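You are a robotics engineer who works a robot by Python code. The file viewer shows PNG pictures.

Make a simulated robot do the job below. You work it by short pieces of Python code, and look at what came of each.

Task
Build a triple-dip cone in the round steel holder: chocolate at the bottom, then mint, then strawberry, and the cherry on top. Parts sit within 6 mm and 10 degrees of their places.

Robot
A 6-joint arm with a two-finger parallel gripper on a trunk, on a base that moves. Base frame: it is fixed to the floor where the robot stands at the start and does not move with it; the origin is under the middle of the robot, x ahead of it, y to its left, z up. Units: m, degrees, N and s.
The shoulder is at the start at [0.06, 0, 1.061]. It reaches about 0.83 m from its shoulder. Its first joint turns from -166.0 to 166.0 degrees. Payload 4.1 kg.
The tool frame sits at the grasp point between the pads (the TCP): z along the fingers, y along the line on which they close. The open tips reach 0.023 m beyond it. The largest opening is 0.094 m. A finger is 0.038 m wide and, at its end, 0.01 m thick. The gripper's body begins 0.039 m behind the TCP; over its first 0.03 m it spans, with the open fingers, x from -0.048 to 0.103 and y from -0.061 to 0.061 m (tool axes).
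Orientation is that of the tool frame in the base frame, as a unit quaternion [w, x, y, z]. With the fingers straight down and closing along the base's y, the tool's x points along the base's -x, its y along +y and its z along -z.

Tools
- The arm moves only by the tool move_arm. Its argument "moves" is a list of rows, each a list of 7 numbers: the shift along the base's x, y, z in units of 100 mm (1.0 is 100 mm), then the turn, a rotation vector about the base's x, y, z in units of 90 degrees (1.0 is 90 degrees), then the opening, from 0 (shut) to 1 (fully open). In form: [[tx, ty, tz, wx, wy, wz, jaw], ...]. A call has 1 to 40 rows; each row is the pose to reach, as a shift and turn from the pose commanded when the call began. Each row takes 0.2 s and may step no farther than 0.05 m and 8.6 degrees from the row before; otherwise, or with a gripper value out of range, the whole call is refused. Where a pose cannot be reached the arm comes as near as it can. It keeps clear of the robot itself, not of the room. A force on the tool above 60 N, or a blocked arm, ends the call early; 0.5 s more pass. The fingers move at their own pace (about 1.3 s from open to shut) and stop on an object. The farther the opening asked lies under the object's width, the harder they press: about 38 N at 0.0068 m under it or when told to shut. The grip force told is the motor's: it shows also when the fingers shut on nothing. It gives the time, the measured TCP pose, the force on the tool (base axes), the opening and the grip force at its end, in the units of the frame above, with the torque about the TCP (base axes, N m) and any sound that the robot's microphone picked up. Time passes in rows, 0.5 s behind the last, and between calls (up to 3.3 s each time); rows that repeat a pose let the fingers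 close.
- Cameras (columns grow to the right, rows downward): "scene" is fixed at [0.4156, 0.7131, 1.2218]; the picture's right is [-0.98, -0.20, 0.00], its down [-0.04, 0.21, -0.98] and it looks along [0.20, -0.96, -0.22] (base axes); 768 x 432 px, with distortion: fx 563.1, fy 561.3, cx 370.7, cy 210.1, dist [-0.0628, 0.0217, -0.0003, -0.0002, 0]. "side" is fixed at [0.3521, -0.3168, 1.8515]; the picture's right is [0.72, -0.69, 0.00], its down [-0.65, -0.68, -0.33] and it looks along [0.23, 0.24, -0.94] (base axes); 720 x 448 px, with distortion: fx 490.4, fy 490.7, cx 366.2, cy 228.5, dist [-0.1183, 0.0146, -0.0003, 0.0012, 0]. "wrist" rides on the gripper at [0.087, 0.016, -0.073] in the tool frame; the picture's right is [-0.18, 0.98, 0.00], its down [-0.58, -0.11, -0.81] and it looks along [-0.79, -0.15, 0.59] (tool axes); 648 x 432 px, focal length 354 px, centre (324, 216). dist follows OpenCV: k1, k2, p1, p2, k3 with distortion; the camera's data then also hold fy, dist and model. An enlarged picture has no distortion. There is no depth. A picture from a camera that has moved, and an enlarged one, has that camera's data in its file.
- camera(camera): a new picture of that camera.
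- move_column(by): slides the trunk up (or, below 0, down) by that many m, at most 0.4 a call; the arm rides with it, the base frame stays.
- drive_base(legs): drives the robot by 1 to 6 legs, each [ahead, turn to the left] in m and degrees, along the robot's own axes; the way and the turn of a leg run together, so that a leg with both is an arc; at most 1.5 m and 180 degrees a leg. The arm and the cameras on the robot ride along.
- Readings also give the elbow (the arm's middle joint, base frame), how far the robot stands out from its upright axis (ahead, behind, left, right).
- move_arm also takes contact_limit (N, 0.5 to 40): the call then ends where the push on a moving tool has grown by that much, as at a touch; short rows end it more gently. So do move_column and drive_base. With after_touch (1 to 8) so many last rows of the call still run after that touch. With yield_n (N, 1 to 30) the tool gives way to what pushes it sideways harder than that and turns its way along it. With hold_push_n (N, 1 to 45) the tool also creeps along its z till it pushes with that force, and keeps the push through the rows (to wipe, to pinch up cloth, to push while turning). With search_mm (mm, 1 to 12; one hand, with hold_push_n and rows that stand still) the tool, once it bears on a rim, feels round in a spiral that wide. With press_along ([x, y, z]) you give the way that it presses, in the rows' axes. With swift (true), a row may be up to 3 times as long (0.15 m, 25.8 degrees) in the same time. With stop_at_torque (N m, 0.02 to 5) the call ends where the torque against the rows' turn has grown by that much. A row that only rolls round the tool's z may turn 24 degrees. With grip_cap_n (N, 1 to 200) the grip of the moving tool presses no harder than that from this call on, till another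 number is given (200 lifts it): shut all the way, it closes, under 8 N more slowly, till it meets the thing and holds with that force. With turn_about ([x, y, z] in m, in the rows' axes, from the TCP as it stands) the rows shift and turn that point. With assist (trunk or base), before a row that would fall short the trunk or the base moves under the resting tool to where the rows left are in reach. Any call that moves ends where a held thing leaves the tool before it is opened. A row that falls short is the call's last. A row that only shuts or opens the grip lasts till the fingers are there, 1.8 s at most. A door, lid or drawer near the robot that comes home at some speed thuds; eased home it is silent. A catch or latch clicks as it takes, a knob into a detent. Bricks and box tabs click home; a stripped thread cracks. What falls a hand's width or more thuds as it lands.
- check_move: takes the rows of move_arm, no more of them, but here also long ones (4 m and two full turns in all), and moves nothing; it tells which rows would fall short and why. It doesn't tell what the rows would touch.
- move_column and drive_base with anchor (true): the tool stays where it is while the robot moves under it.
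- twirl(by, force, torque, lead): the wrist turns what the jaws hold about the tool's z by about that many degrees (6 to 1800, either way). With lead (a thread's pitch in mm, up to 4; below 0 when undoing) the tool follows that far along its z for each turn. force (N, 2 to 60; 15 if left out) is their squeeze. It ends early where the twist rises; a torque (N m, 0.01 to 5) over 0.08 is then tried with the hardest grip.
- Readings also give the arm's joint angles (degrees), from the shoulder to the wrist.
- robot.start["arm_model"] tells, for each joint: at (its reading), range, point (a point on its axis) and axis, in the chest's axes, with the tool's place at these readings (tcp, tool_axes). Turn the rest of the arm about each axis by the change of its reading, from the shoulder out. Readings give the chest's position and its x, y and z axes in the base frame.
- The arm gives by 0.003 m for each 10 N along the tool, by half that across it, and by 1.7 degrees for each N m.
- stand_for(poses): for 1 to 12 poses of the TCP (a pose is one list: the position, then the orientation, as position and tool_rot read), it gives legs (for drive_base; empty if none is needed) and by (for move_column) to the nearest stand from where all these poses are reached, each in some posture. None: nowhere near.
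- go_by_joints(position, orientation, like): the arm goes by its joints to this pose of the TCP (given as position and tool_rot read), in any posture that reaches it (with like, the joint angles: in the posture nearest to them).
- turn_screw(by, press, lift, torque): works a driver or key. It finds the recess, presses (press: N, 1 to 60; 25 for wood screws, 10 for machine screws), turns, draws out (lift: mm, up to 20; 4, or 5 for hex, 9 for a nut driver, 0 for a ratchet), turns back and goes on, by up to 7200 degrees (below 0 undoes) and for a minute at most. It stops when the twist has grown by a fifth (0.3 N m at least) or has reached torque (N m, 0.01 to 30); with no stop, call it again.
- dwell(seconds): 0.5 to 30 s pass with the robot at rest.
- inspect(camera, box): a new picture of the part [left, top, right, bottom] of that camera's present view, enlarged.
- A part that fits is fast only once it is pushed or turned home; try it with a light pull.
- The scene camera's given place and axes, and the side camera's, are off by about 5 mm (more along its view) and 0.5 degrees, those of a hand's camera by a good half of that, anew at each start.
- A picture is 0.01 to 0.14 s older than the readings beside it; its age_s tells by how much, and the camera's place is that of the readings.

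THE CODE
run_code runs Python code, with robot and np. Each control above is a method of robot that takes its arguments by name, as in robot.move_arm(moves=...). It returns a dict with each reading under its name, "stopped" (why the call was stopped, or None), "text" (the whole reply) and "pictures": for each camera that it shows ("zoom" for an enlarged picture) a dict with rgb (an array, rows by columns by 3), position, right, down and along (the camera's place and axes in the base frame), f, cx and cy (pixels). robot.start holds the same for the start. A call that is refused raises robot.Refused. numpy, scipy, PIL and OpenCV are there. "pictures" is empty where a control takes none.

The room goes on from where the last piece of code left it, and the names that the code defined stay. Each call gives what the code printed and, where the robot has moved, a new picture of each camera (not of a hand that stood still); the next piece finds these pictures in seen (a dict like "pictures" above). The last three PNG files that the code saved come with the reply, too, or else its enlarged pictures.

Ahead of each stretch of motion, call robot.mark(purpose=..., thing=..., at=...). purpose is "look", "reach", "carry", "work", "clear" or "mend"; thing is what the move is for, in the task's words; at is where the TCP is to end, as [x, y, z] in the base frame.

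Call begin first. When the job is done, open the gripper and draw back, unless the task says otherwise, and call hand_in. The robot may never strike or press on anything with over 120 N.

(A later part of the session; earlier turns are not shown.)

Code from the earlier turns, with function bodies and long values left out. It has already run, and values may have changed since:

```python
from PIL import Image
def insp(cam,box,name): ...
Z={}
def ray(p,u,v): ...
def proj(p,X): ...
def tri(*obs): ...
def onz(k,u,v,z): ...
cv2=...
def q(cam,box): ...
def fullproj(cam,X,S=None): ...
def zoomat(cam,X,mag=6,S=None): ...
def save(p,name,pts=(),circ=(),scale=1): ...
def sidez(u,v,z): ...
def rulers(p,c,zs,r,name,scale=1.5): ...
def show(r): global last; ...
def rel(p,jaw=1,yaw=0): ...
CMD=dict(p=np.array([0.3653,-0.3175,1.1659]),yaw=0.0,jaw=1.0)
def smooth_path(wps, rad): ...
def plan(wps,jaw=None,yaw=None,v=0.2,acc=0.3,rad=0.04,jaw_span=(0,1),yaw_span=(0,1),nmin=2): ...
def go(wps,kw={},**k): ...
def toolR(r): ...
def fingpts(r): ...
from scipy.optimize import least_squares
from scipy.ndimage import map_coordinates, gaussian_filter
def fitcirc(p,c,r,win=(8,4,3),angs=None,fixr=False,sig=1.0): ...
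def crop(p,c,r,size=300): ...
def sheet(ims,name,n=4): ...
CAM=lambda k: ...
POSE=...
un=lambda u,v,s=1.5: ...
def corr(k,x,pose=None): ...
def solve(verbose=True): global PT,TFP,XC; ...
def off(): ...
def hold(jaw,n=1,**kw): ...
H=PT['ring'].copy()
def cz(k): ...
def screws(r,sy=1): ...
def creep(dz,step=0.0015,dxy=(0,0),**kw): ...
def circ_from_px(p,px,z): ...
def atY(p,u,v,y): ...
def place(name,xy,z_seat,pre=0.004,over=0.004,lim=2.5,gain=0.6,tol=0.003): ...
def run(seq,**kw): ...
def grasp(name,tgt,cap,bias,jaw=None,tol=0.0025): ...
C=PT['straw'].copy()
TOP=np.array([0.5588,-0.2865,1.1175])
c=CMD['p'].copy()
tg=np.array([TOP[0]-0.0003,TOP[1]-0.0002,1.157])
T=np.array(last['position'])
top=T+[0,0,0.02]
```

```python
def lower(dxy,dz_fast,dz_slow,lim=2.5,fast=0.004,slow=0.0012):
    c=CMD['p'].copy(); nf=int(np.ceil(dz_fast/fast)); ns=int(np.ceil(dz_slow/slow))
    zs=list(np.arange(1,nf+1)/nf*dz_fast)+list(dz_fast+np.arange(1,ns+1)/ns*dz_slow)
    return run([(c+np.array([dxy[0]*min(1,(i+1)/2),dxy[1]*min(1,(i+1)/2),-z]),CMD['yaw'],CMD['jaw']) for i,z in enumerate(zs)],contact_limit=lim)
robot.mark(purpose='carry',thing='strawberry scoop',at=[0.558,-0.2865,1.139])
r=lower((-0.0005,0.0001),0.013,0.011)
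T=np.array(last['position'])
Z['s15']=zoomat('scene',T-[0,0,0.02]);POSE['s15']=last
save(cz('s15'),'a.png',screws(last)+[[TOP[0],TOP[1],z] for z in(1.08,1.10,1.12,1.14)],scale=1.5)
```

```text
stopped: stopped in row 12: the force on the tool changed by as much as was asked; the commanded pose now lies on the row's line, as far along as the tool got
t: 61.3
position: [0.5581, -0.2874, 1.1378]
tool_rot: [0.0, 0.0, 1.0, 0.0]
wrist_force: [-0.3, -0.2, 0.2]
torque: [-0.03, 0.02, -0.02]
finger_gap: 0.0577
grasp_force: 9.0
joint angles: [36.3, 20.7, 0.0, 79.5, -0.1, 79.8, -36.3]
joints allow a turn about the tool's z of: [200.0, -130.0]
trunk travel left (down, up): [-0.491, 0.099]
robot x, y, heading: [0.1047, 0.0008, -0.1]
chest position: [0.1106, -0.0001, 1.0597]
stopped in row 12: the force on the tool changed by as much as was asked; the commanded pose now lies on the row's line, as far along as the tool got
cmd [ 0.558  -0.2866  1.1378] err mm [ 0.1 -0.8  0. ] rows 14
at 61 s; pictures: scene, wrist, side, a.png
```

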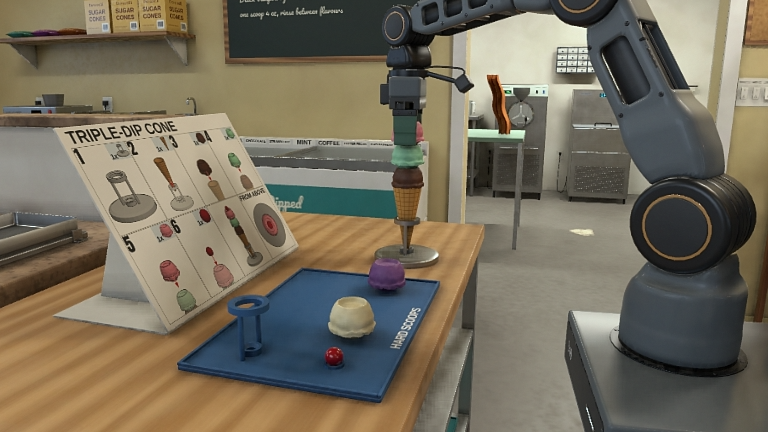

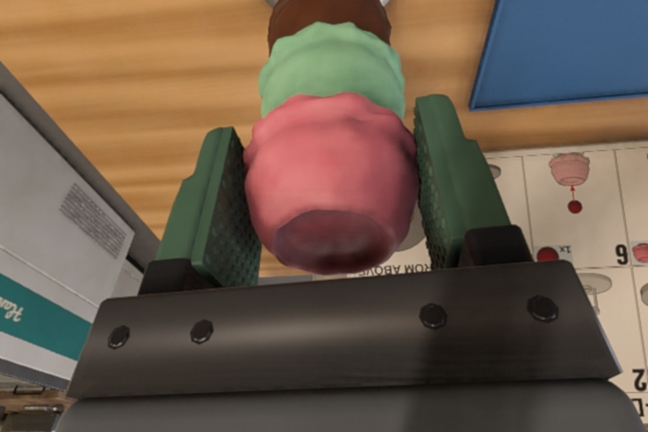

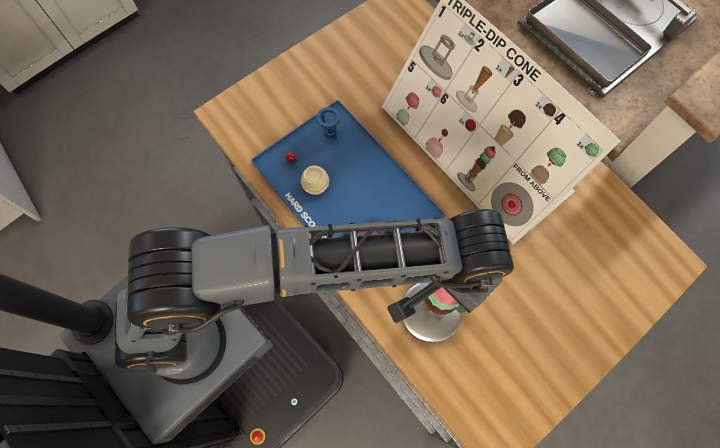

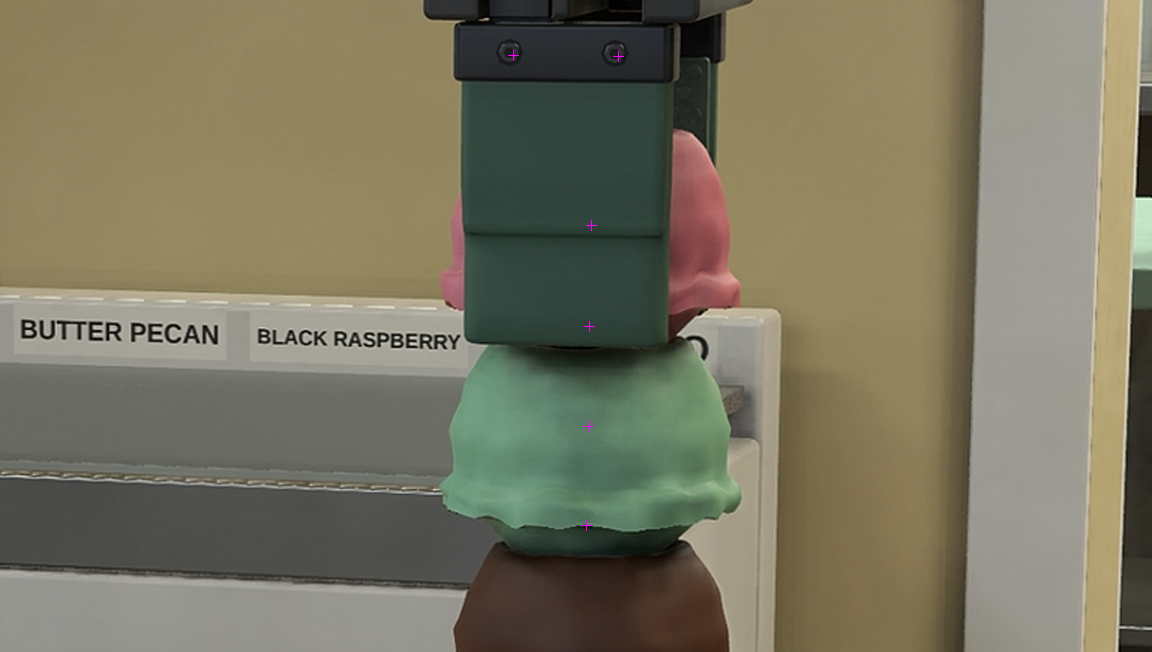

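```python
robot.mark(purpose='clear',thing='strawberry scoop',at=[0.558,-0.2866,1.20])
r=hold(0.76,1)
C=PT['cherry'].copy(); c=CMD['p'].copy()
robot.mark(purpose='reach',thing='cherry',at=[C[0],C[1],0.965])
r=go([[c[0],c[1],1.215],[c[0]+0.004,-0.17,1.20],[C[0],C[1]-0.0005,1.04],[C[0],C[1]-0.0005,0.965]],jaw=0.42,jaw_span=(0.35,0.85),v=0.2,acc=0.25,rad=[0.025,0.05,0.05])
R16=last
Z['w16']=q('wrist',[200,30,470,210]);POSE['w16']=last
Z['t16']=zoomat('side',[H[0],H[1],1.12]);Z['s16']=zoomat('scene',[H[0],H[1],1.11]);Z['s16b']=zoomat('scene',[C[0],C[1],0.965],mag=5)
c=np.array([0.5585,-0.2865,1.1585])
a=save(cz('t16'),None,[c],circ=[(c,0.018),(c-[0,0,0.031],0.03)],scale=1.5)
b=save(cz('s16'),None,[[H[0],H[1],z] for z in(1.06,1.08,1.10,1.12,1.14,1.1585)],circ=[(c,0.018)],scale=1.5)
Image.fromarray(np.hstack([a[:652,250:850],b[:,300:900]])).save('a.png')
save(cz('s16b'),'b.png',screws(last)+[C],scale=1.5)
save(cz('w16'),'c.png',[C],scale=1.5)
```

```text
stopped: None
t: 61.8
position: [0.558, -0.2874, 1.1377]
tool_rot: [-0.001, 0.0, 1.0, 0.0]
wrist_force: [0.1, -0.1, -0.1]
mean force: [0.37, 0.21, -0.12]
torque: [0.0, -0.02, -0.01]
finger_gap: 0.0713
grasp_force: 0.1
joint angles: [36.3, 20.7, 0.0, 79.5, -0.1, 79.8, -36.3]
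joints allow a turn about the tool's z of: [200.0, -130.0]
trunk travel left (down, up): [-0.491, 0.099]
robot x, y, heading: [0.1047, 0.0008, -0.1]
chest position: [0.1106, -0.0001, 1.0597]
cmd [ 0.558  -0.2866  1.1378] err mm [ 0.  -0.8 -0.1] rows 1
stopped: None
t: 66.4
position: [0.5774, 0.1497, 0.9664]
tool_rot: [-0.001, -0.001, 1.0, 0.001]
wrist_force: [-0.6, 1.0, -0.2]
torque: [-0.01, -0.02, -0.02]
finger_gap: 0.0452
grasp_force: 0.2
joint angles: [-20.1, 22.9, 0.0, 107.6, 0.1, 49.5, 20.0]
joints allow a turn about the tool's z of: [150.0, -190.0]
trunk travel left (down, up): [-0.491, 0.099]
robot x, y, heading: [0.1047, 0.0008, -0.1]
chest position: [0.1106, -0.0, 1.0597]
cmd [0.5775 0.1492 0.965 ] err mm [-0.1  0.5  1.4] rows 20
at 66 s; pictures: scene, wrist, side, a.png, b.png, c.png
```

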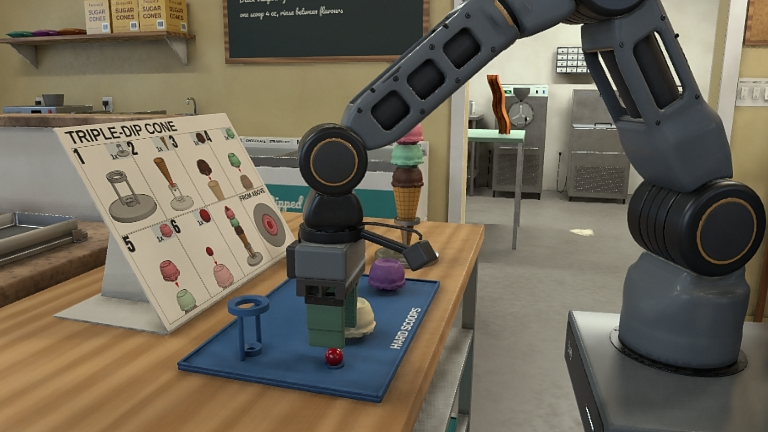

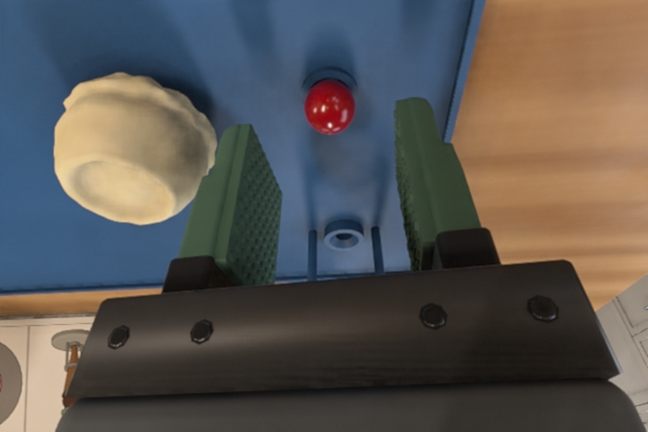

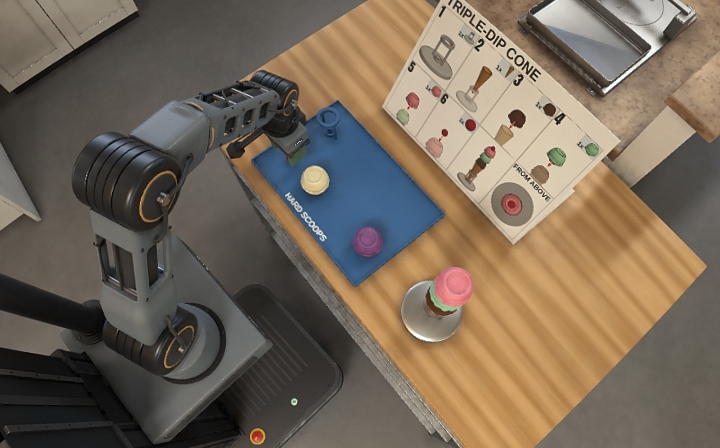

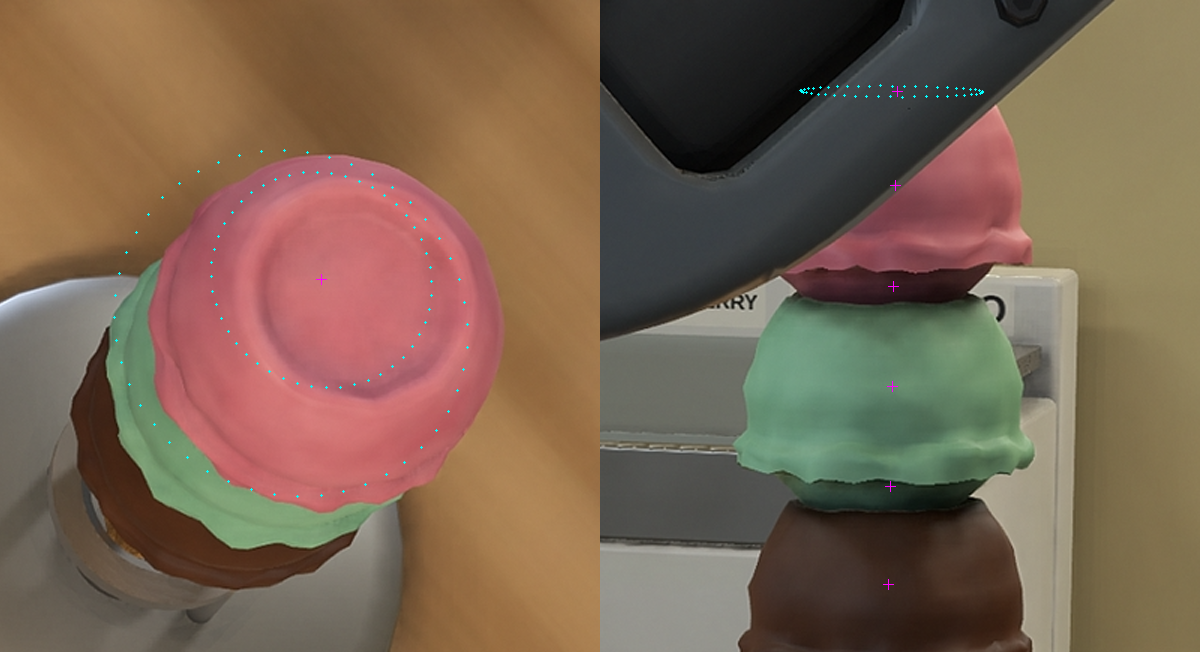

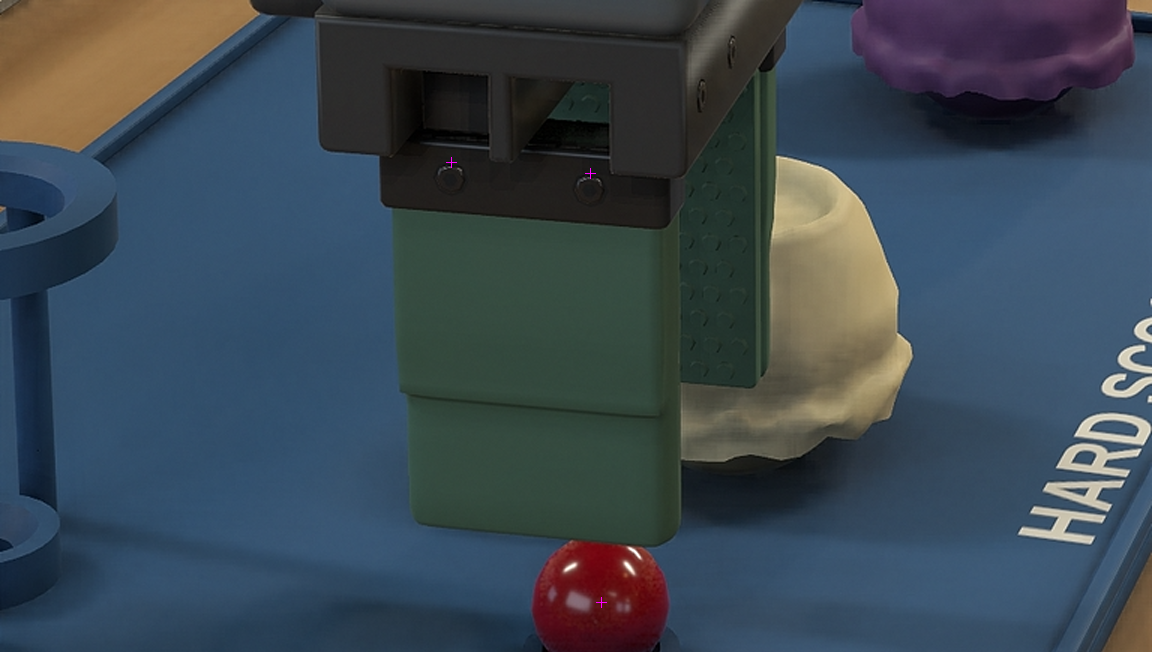

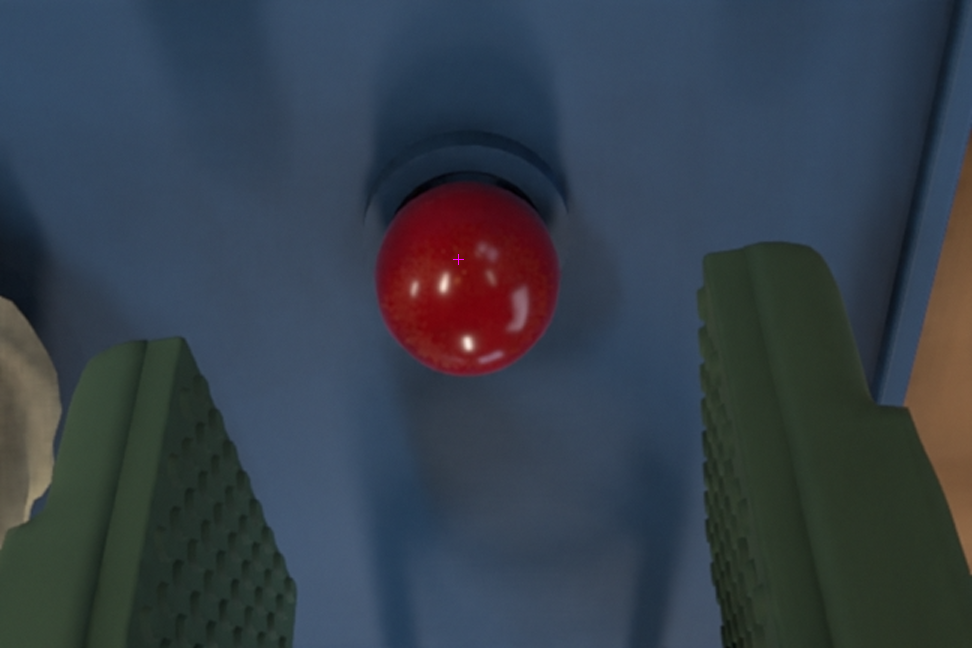

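```python
def warp_to(p,ref):
    # same camera, other crop: resample p into ref's pixels
    s=p['f']/ref['f']; M=np.array([[s,0,p['cx']-s*ref['cx']],[0,s,p['cy']-s*ref['cy']]])
    h,w=np.asarray(ref['rgb']).shape[:2]
    return cv2.warpAffine(np.asarray(p['rgb']).astype('uint8'),M,(w,h),flags=cv2.INTER_CUBIC|cv2.WARP_INVERSE_MAP)
Z['t17']=zoomat('side',[H[0],H[1],1.05])
ref=Z['t17']
def edges(im): return cv2.Canny(cv2.GaussianBlur(im,(3,3),0.8),30,70)>0
now=np.asarray(ref['rgb']).astype('uint8').copy()
o=now.copy(); o[edges(warp_to(Z['t13'],ref))]=(0,0,255)
Image.fromarray(cv2.resize(o[20:450,120:600],None,fx=2,fy=2,interpolation=cv2.INTER_CUBIC)).save('a.png')
Z['s17']=zoomat('scene',[H[0],H[1],1.07]);ref=Z['s17']
o=np.asarray(ref['rgb']).astype('uint8').copy(); o[edges(warp_to(Z['s13'],ref))]=(0,0,255)
Image.fromarray(cv2.resize(o[:,200:600],None,fx=2,fy=2,interpolation=cv2.INTER_CUBIC)).save('b.png')
Z['s17b']=zoomat('scene',[H[0],H[1],0.97]);save(cz('s17b'),'c.png',[[H[0],H[1],z] for z in(0.93,0.95,1.0,1.02)],circ=[(H,0.024)],scale=1.5)
```

```text
at 66 s; pictures: a.png, b.png, c.png
```

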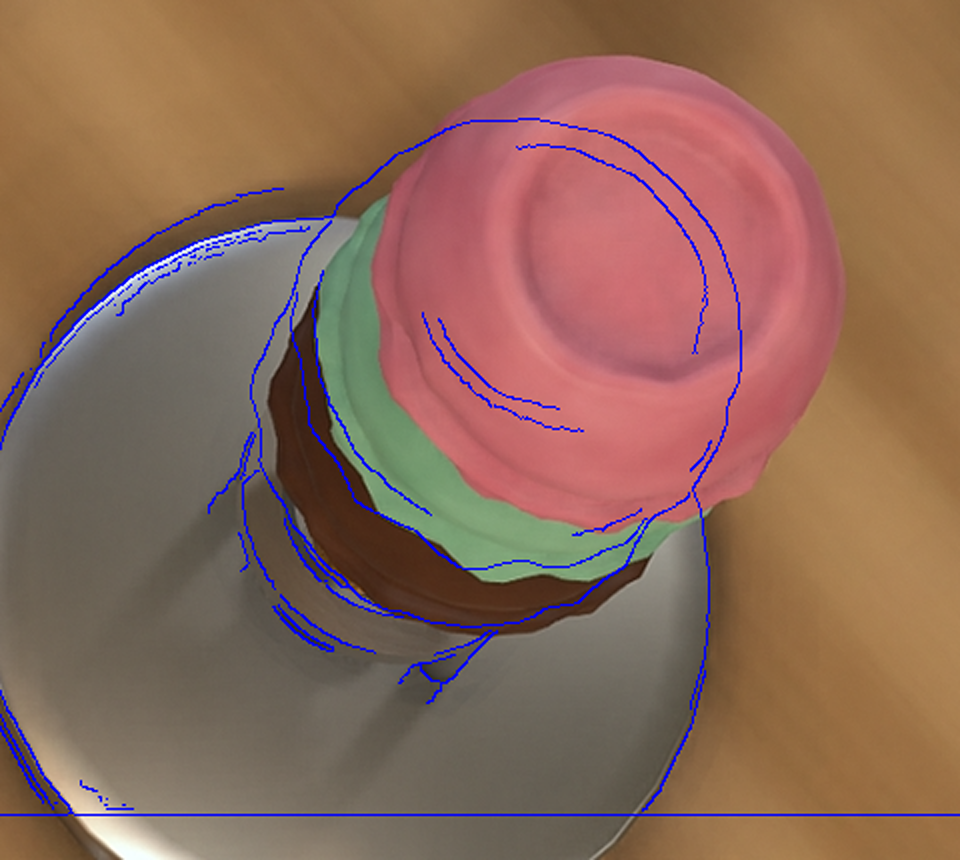

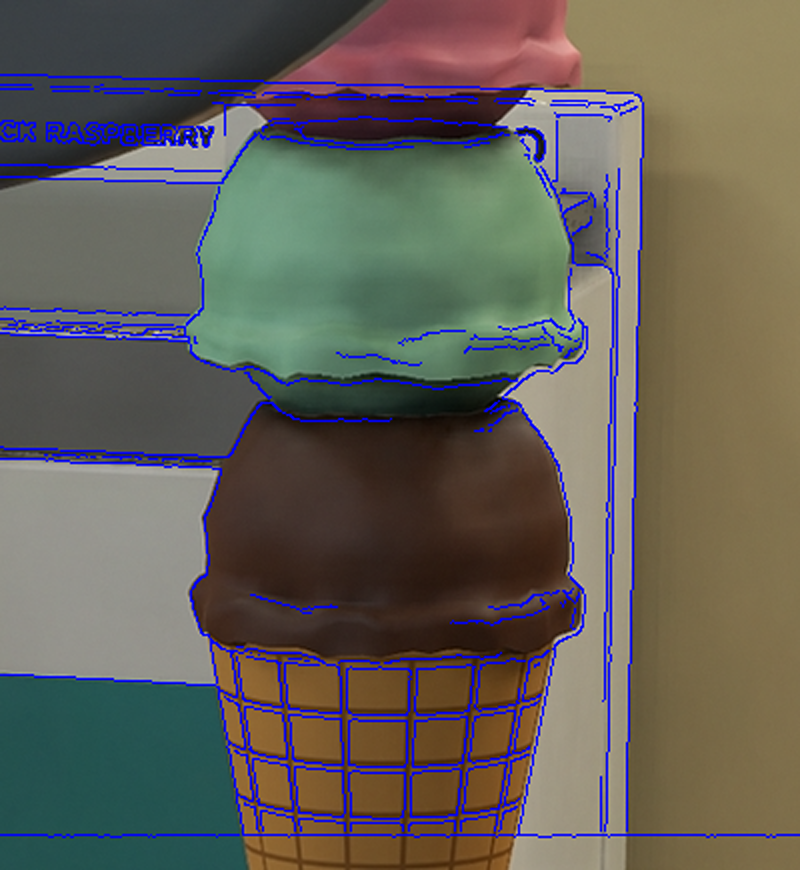

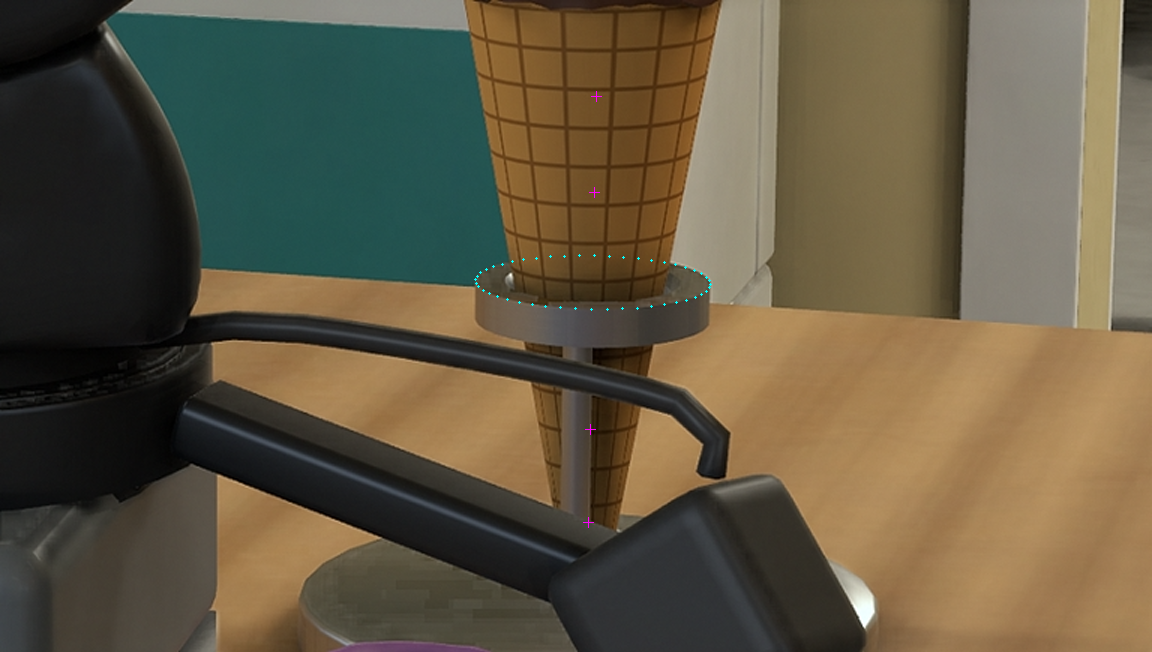

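```python
def fitsphere(p,c,r,angs,win=(25,8,4)):
    im=np.asarray(p['rgb']).astype(float); im=np.stack([gaussian_filter(im[...,i],1.0) for i in range(3)],-1)
    c=np.array(c,float); a=np.radians(angs)
    def sil(c,r):
        v=c-p['position'];D=np.linalg.norm(v);v=v/D; e1=p['right']-v*(v@p['right']);e1/=np.linalg.norm(e1);e2=np.cross(v,e1)
        return proj(p,c-v*r*r/D+r*np.sqrt(1-r*r/D/D)*(np.cos(a)[:,None]*e1+np.sin(a)[:,None]*e2))
    for w in win:
        P=sil(c,r);N=P-proj(p,c);N/=np.linalg.norm(N,axis=1)[:,None]
        s=np.arange(-w,w+.01,.25);Q=P[:,None]+N[:,None]*s[None,:,None]
        V=np.stack([map_coordinates(im[...,i],[Q[...,1],Q[...,0]],order=1,mode='nearest') for i in range(3)],-1)
        E=Q[np.arange(len(a)),np.linalg.norm(np.gradient(V,axis=1),axis=2).argmax(1)]
        o=least_squares(lambda x:((sil(np.array([x[0],x[1],c[2]]),r)-E)*N).sum(1),c[:2],loss='soft_l1',x_scale=1e-3)
        c[:2]=o.x
    return c,np.abs(o.fun).mean()
for k,z,g in [('t9',1.0765,(0.557,-0.2866)),('t13',1.1175,(0.559,-0.2866)),('t16',1.1585,(0.5615,-0.292))]:
    c,e=fitsphere(cz(k),[g[0],g[1],z-0.0225],0.0277,np.arange(-140,30,2),win=(8,4));print(k,c.round(4),((c-H)[:2]*1000).round(1),round(e,2))
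# shift of the lower scoops since t13
def shift(k1,k2,X,half=28):
    a=np.asarray(Z[k1]['rgb']).astype('uint8');b=warp_to(Z[k2],Z[k1]);u,v=proj(cz(k1),X).round().astype(int)
    t=a[v-half:v+half,u-half:u+half];m=cv2.matchTemplate(b[v-half-25:v+half+25,u-half-25:u+half+25],t,cv2.TM_CCOEFF_NORMED);_,s,_,l=cv2.minMaxLoc(m)
    d=np.array(l)-25; return ((onz(cz(k1),u+d[0],v+d[1],X[2])-onz(cz(k1),u,v,X[2]))*1000).round(1),round(s,2)
for X in([0.557-0.021,-0.2866-0.021,1.045],[0.557-0.021,-0.2866+0.021,1.045],[0.559-0.027,-0.2866-0.012,1.086]): print(X,shift('t13','t16',np.array(X),20))
Z['t18']=zoomat('side',[H[0],H[1],1.12]);im=np.asarray(Z['t18']['rgb']).astype(float)
g=im[...,0]-gaussian_filter(im[...,0],25);g=np.clip(128+gaussian_filter(g,1)*8,0,255).astype('uint8')
p=dict(cz('t18'));p['rgb']=np.stack([g]*3,-1);c=np.array([0.5615,-0.292,1.1585])
save(p,'a.png',[c,c-[0,0,0.004]],circ=[(c,0.018)],scale=1.5)
_=insp('side',[485,178,540,230],'b.png')
```

```text
t9 [ 0.5578 -0.2866  1.054 ] [ 0.5 -0.3] 1.01
t13 [ 0.5592 -0.2864  1.095 ] [ 1.9 -0.1] 1.15
t16 [ 0.5613 -0.2916  1.136 ] [ 4.  -5.2] 1.02
[0.536, -0.30760000000000004, 1.045] (array([ 0.8, -2.3,  0. ]), 0.94)
[0.536, -0.2656, 1.045] (array([ 0.8, -2.3,  0. ]), 0.98)
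[0.532, -0.29860000000000003, 1.086] (array([ 1.1, -3.3,  0. ]), 0.99)
{'position': array([ 0.3521, -0.3168,  1.8515]), 'right': array([ 0.7211, -0.6928,  0.    ]), 'down': array([-0.6531, -0.6798, -0.3336]), 'along': array([ 0.2311,  0.2406, -0.9427]), 'f': 4182.5, 'cx': -902.2, 'cy': 436.6, 'age_s': 0.098} (450, 720, 3)
at 66 s; pictures: a.png, b.png
```

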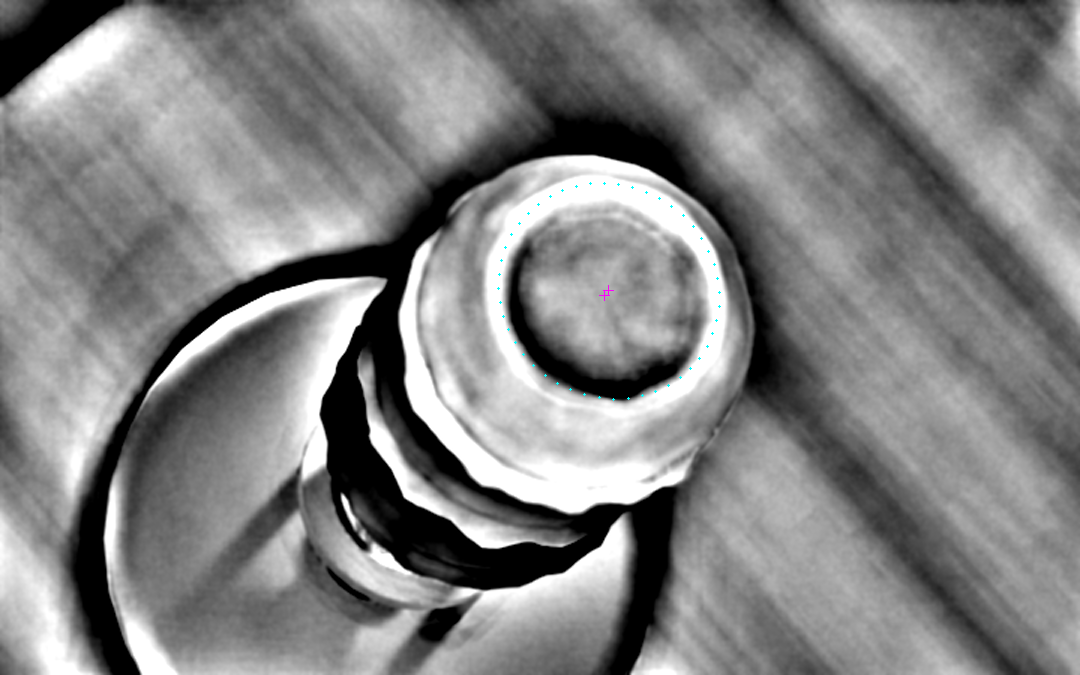

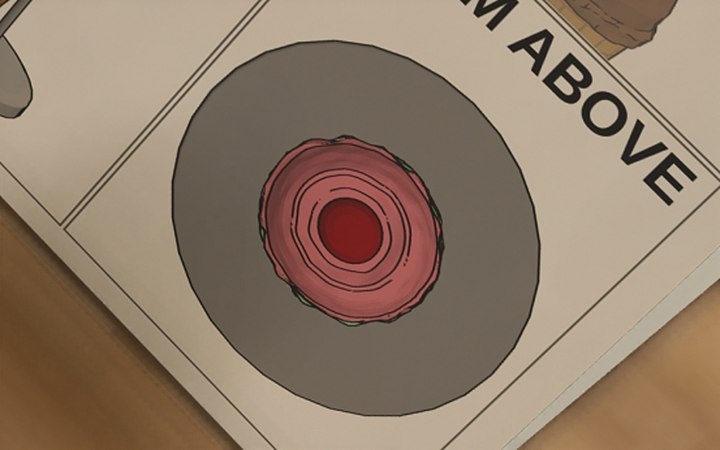

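```python
s=cz('s16b'); T=np.array(last['position']); g=last['finger_gap']/2
print('screws',atY(s,*un(520,182.5),T[1]+g+0.016),'tip',atY(s,*un(535,532),T[1]+g+0.009), T)
robot.mark(purpose='reach',thing='cherry',at=[0.578,0.150,0.934])
c=CMD['p']+[0.0004,0.0009,0]
r=go([[c[0],c[1],0.955],[c[0],c[1],0.9343]],jaw=0.36,v=0.05,acc=0.12,rad=0.008)
Z['s19']=zoomat('scene',[0.5775,0.15,0.95],mag=5);Z['w19']=q('wrist',[200,60,470,240])
T=np.array(last['position'])
save(cz('s19'),'a.png',screws(last)+[PT['cherry']],scale=1.5)
save(cz('w19'),'b.png',[PT['cherry']]+[T+[sx*0.019,sy*last['finger_gap']/2,-0.019] for sx in(-1,1) for sy in(-1,1)],scale=1.5)
```

```text
screws [0.5775 0.1883 1.0017] tip [0.5782 0.1813 0.9456] [0.5774 0.1497 0.9664]
stopped: None
t: 68.1
position: [0.5785, 0.1509, 0.936]
tool_rot: [-0.001, -0.001, 1.0, 0.0]
wrist_force: [-0.1, 0.0, -0.2]
torque: [0.01, -0.03, 0.05]
finger_gap: 0.0389
grasp_force: 0.0
joint angles: [-20.3, 26.5, 0.0, 108.4, 0.0, 45.1, 20.3]
joints allow a turn about the tool's z of: [150.0, -190.0]
trunk travel left (down, up): [-0.491, 0.099]
robot x, y, heading: [0.1047, 0.0008, -0.1]
chest position: [0.1106, -0.0, 1.0597]
cmd [0.5779 0.1501 0.9343] err mm [0.6 0.8 1.7] rows 6
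at 68 s; pictures: scene, wrist, side, a.png, b.png
```

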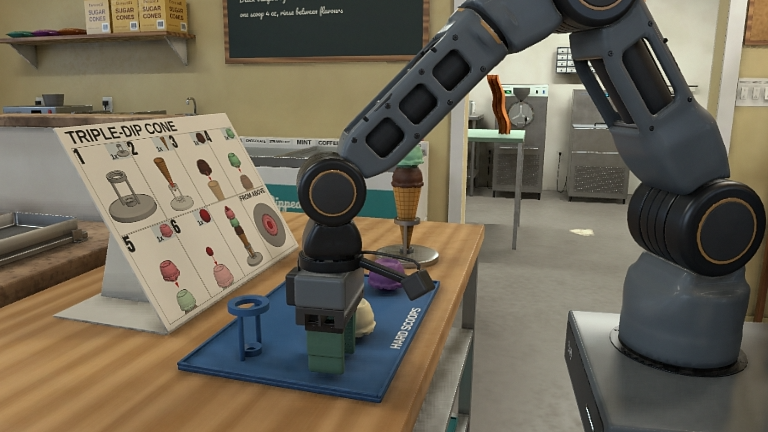

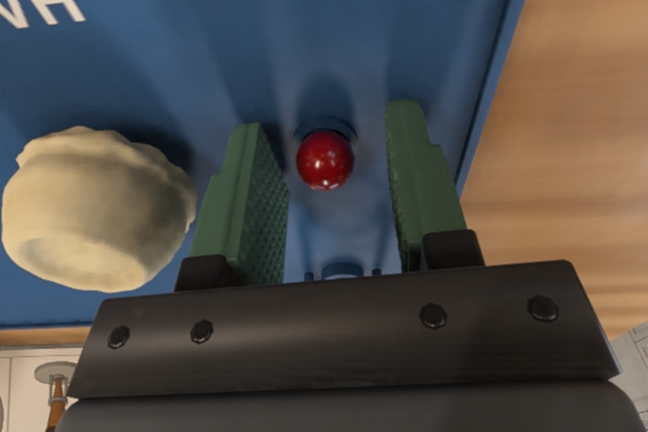

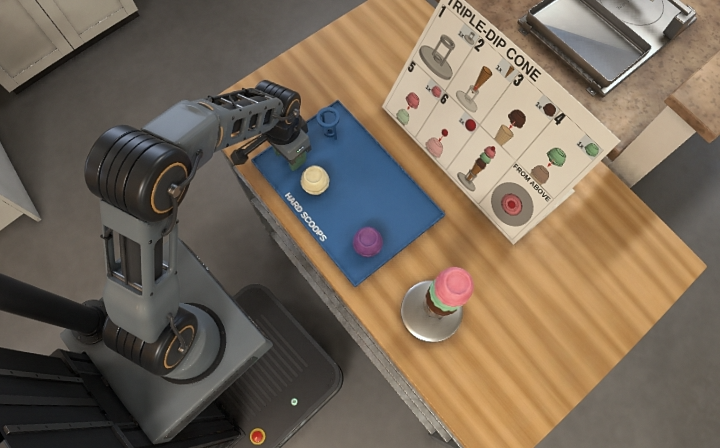

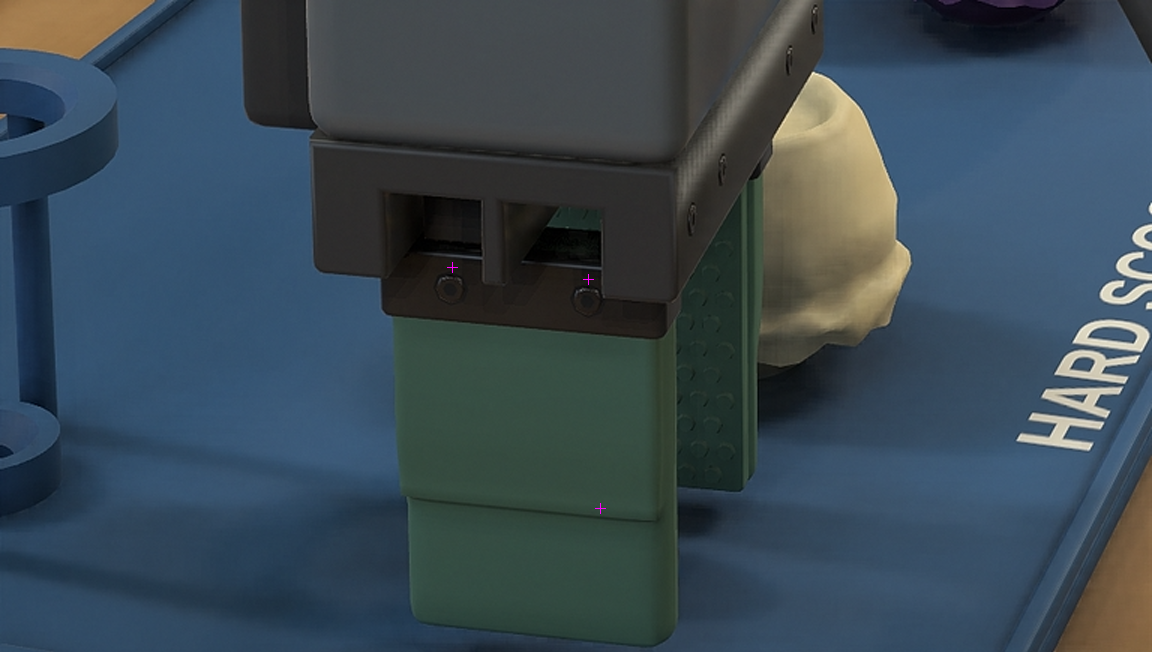

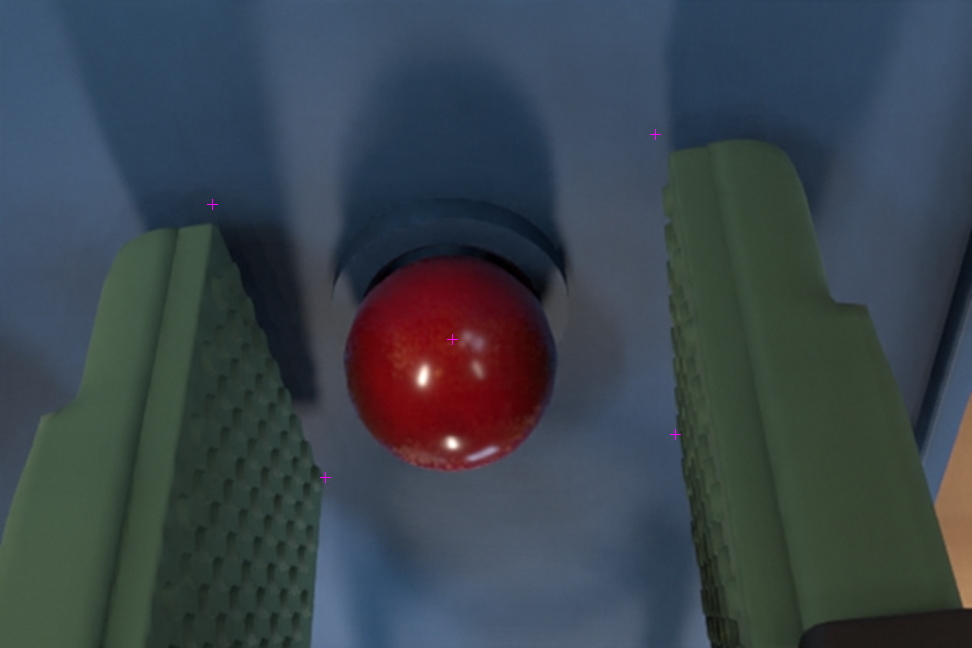

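```python
r=hold(0.0,1,grip_cap_n=8)
Z['t20']=zoomat('side',[H[0],H[1],1.12])
c,e=fitsphere(cz('t20'),[0.5613,-0.2916,1.136],0.0277,np.arange(-140,30,2),win=(8,4));print(c.round(4),((c-H)[:2]*1000).round(1),round(e,2))
```

```text
stopped: None
t: 69.7
position: [0.5786, 0.1508, 0.9357]
tool_rot: [-0.001, -0.001, 1.0, 0.0]
wrist_force: [0.3, -1.0, 1.1]
mean force: [0.15, 0.18, 0.11]
torque: [-0.02, -0.02, -0.01]
finger_gap: 0.0198
grasp_force: 8.0
joint angles: [-20.3, 26.6, 0.0, 108.4, 0.0, 45.1, 20.3]
joints allow a turn about the tool's z of: [150.0, -190.0]
trunk travel left (down, up): [-0.491, 0.099]
robot x, y, heading: [0.1047, 0.0008, -0.1]
chest position: [0.1106, -0.0, 1.0597]
cmd [0.5779 0.1501 0.9343] err mm [0.7 0.7 1.4] rows 1
[ 0.5614 -0.2916  1.136 ] [ 4.  -5.2] 1.04
at 70 s; pictures: scene, wrist, side, 115_zoom.png
```

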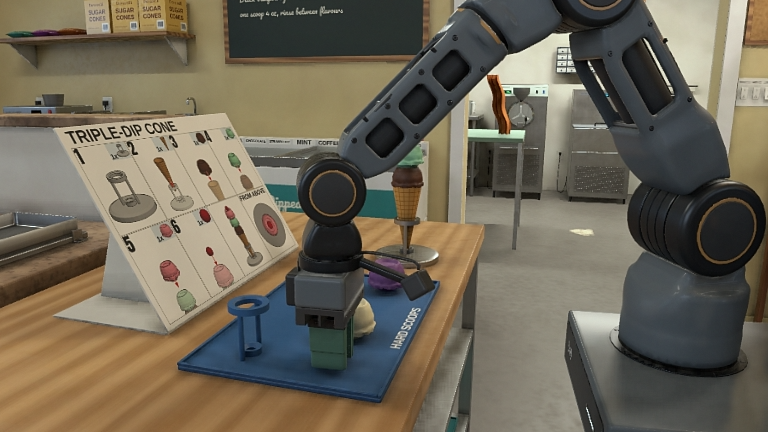

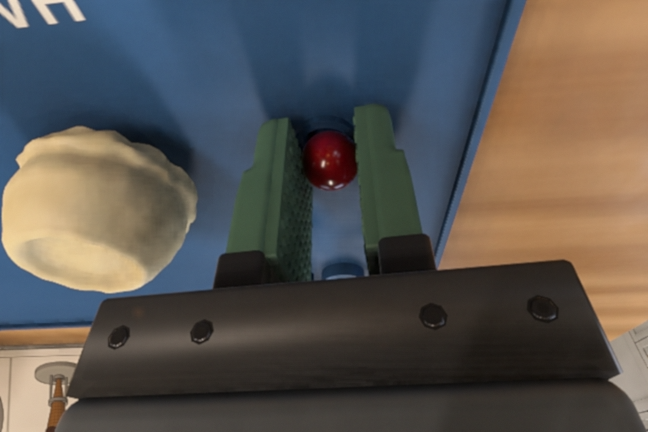

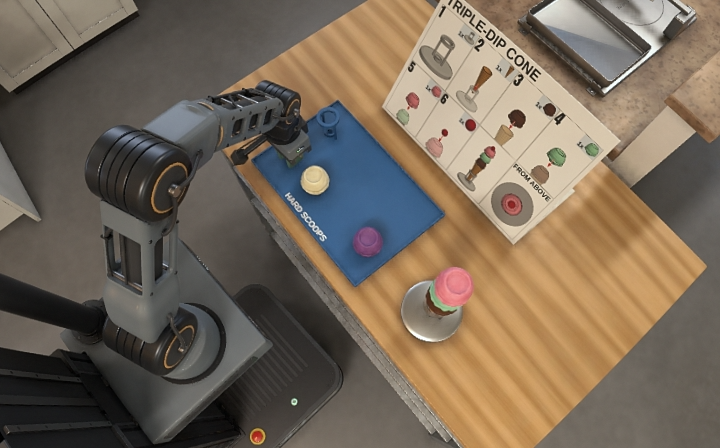

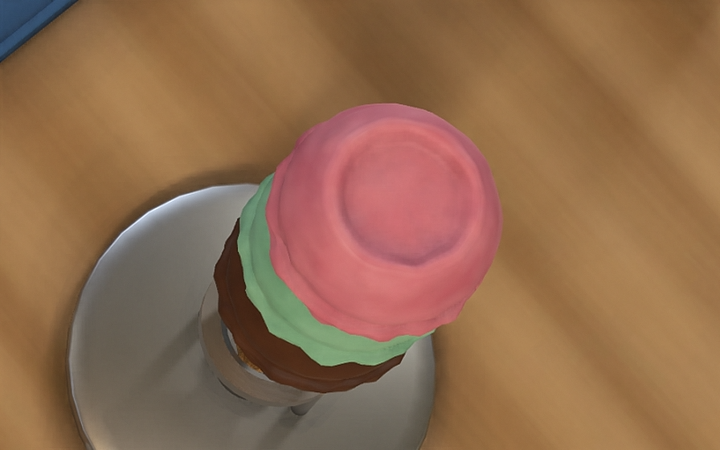

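```python
TOP=np.array([0.5615,-0.292,1.1585])
c=CMD['p'].copy(); tg=np.array([0.5607,-0.2912,1.194])
robot.mark(purpose='carry',thing='cherry',at=tg.tolist())
r=go([[c[0],c[1],1.03],[0.566,-0.17,1.22],[tg[0],tg[1],1.22],tg],v=0.2,acc=0.25,rad=[0.05,0.05,0.025])
T=np.array(last['position'])
Z['s21']=zoomat('scene',T-[0,0,0.02]);POSE['s21']=last
Z['w21']=q('wrist',[230,30,440,220]);POSE['w21']=last
save(cz('s21'),'a.png',screws(last)+[[TOP[0],TOP[1],z] for z in(1.12,1.14,1.16,1.17,1.18)],circ=[(TOP,0.018)],scale=1.5)
save(cz('w21'),'b.png',[T-[0,0,0.014],TOP-[0,0,0.004]],circ=[(TOP-[0,0,0.031],0.03),(TOP,0.018)],scale=2)
```

```text
stopped: None
t: 73.8
position: [0.5619, -0.2909, 1.195]
tool_rot: [-0.001, -0.001, 1.0, 0.0]
wrist_force: [0.8, -0.5, -0.2]
torque: [-0.02, -0.03, 0.0]
finger_gap: 0.0198
grasp_force: 7.9
joint angles: [36.6, 22.1, 0.0, 68.1, 0.0, 89.8, -36.7]
joints allow a turn about the tool's z of: [200.0, -130.0]
trunk travel left (down, up): [-0.491, 0.099]
robot x, y, heading: [0.1047, 0.0008, -0.1]
chest position: [0.1106, -0.0001, 1.0597]
cmd [ 0.5607 -0.2912  1.194 ] err mm [1.2 0.3 1. ] rows 19
at 74 s; pictures: scene, wrist, side, a.png, b.png
```

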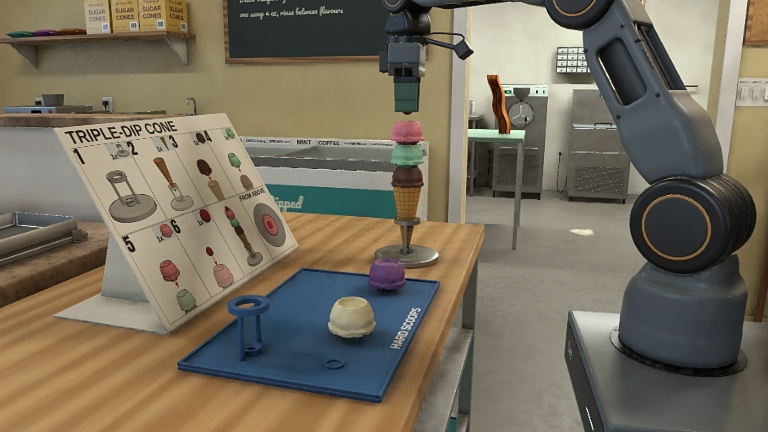

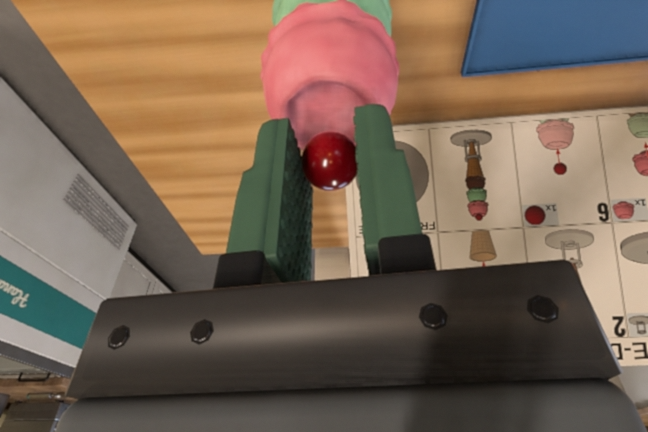

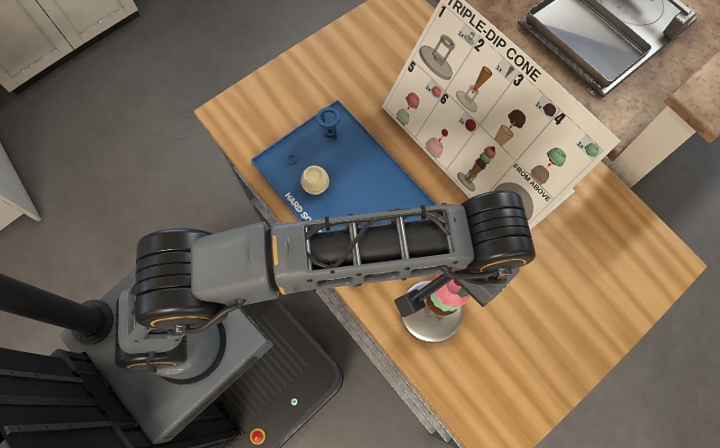

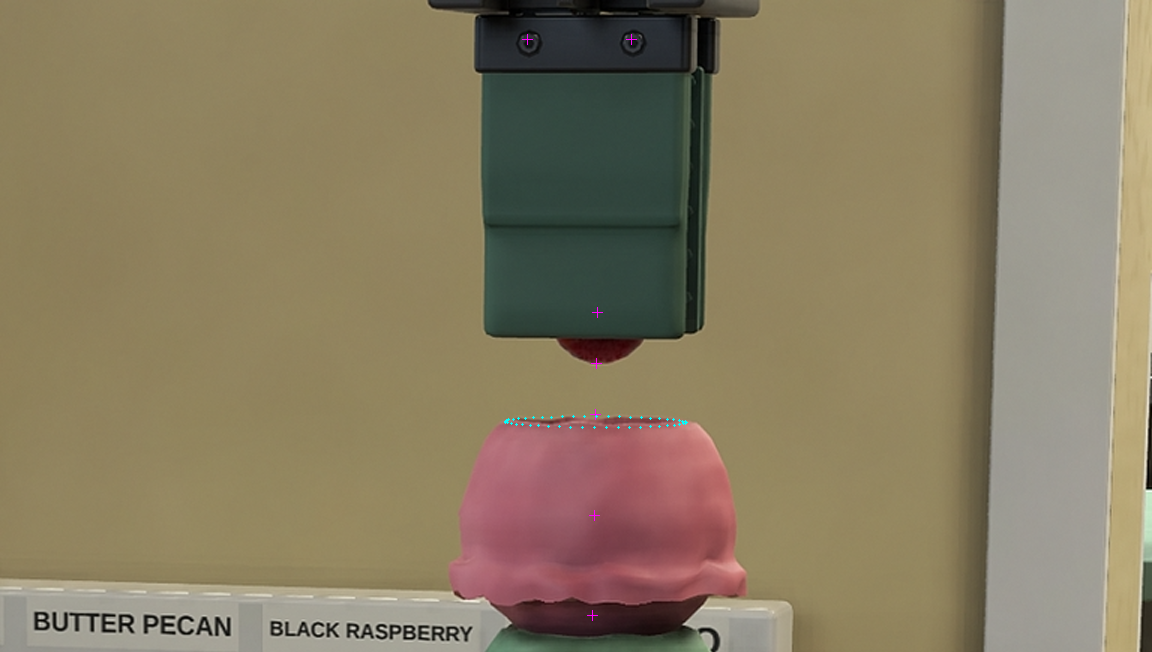

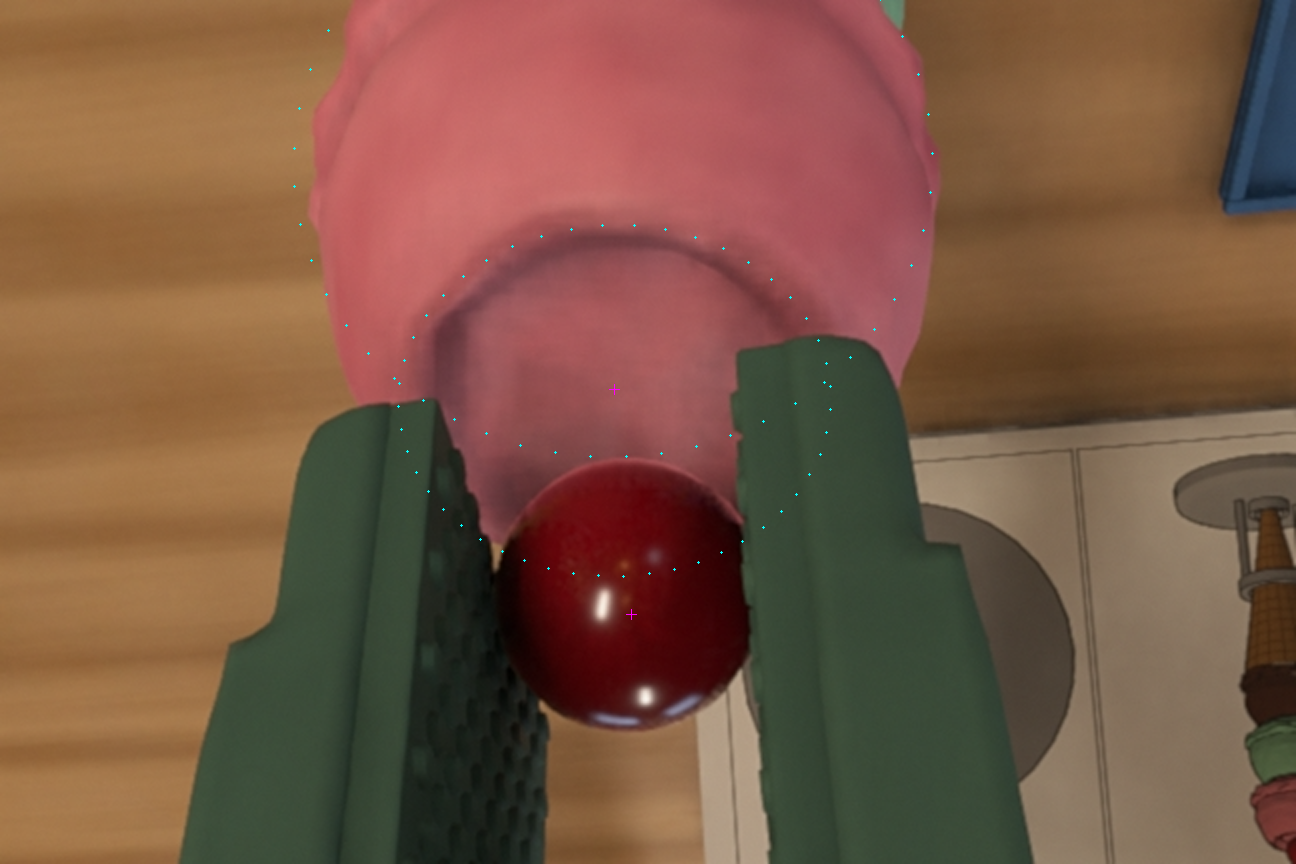

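```python
Z['t21']=zoomat('side',[H[0],H[1],1.08]);Z['s21b']=zoomat('scene',[H[0],H[1],1.07])
robot.mark(purpose='carry',thing='cherry',at=[0.561,-0.291,1.179])
r=lower((0,0),0.011,0.009,lim=2.0,slow=0.001)
T=np.array(last['position'])
Z['s22']=zoomat('scene',[H[0],H[1],1.145]);POSE['s22']=last
Z['t22']=zoomat('side',[H[0],H[1],1.08])
save(cz('s22'),'a.png',[[H[0],H[1],z] for z in(1.10,1.12,1.14,1.16,1.18)],scale=1.5)
save(cz('t22'),'b.png',scale=1.5)
```

```text
stopped: stopped in row 10: the force on the tool changed by as much as was asked; the commanded pose now lies on the row's line, as far along as the tool got
t: 76.3
position: [0.5605, -0.291, 1.1796]
tool_rot: [-0.001, -0.001, 1.0, 0.0]
wrist_force: [-0.4, 0.6, 1.5]
torque: [0.02, 0.01, 0.03]
finger_gap: 0.0198
grasp_force: 8.4
joint angles: [36.6, 21.7, 0.0, 71.2, 0.0, 87.1, -36.7]
joints allow a turn about the tool's z of: [200.0, -130.0]
trunk travel left (down, up): [-0.491, 0.099]
robot x, y, heading: [0.1047, 0.0008, -0.1]
chest position: [0.1106, -0.0001, 1.0597]
stopped in row 10: the force on the tool changed by as much as was asked; the commanded pose now lies on the row's line, as far along as the tool got
cmd [ 0.5607 -0.2912  1.1796] err mm [-0.2  0.2  0. ] rows 12
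at 76 s; pictures: scene, wrist, side, a.png, b.png
```

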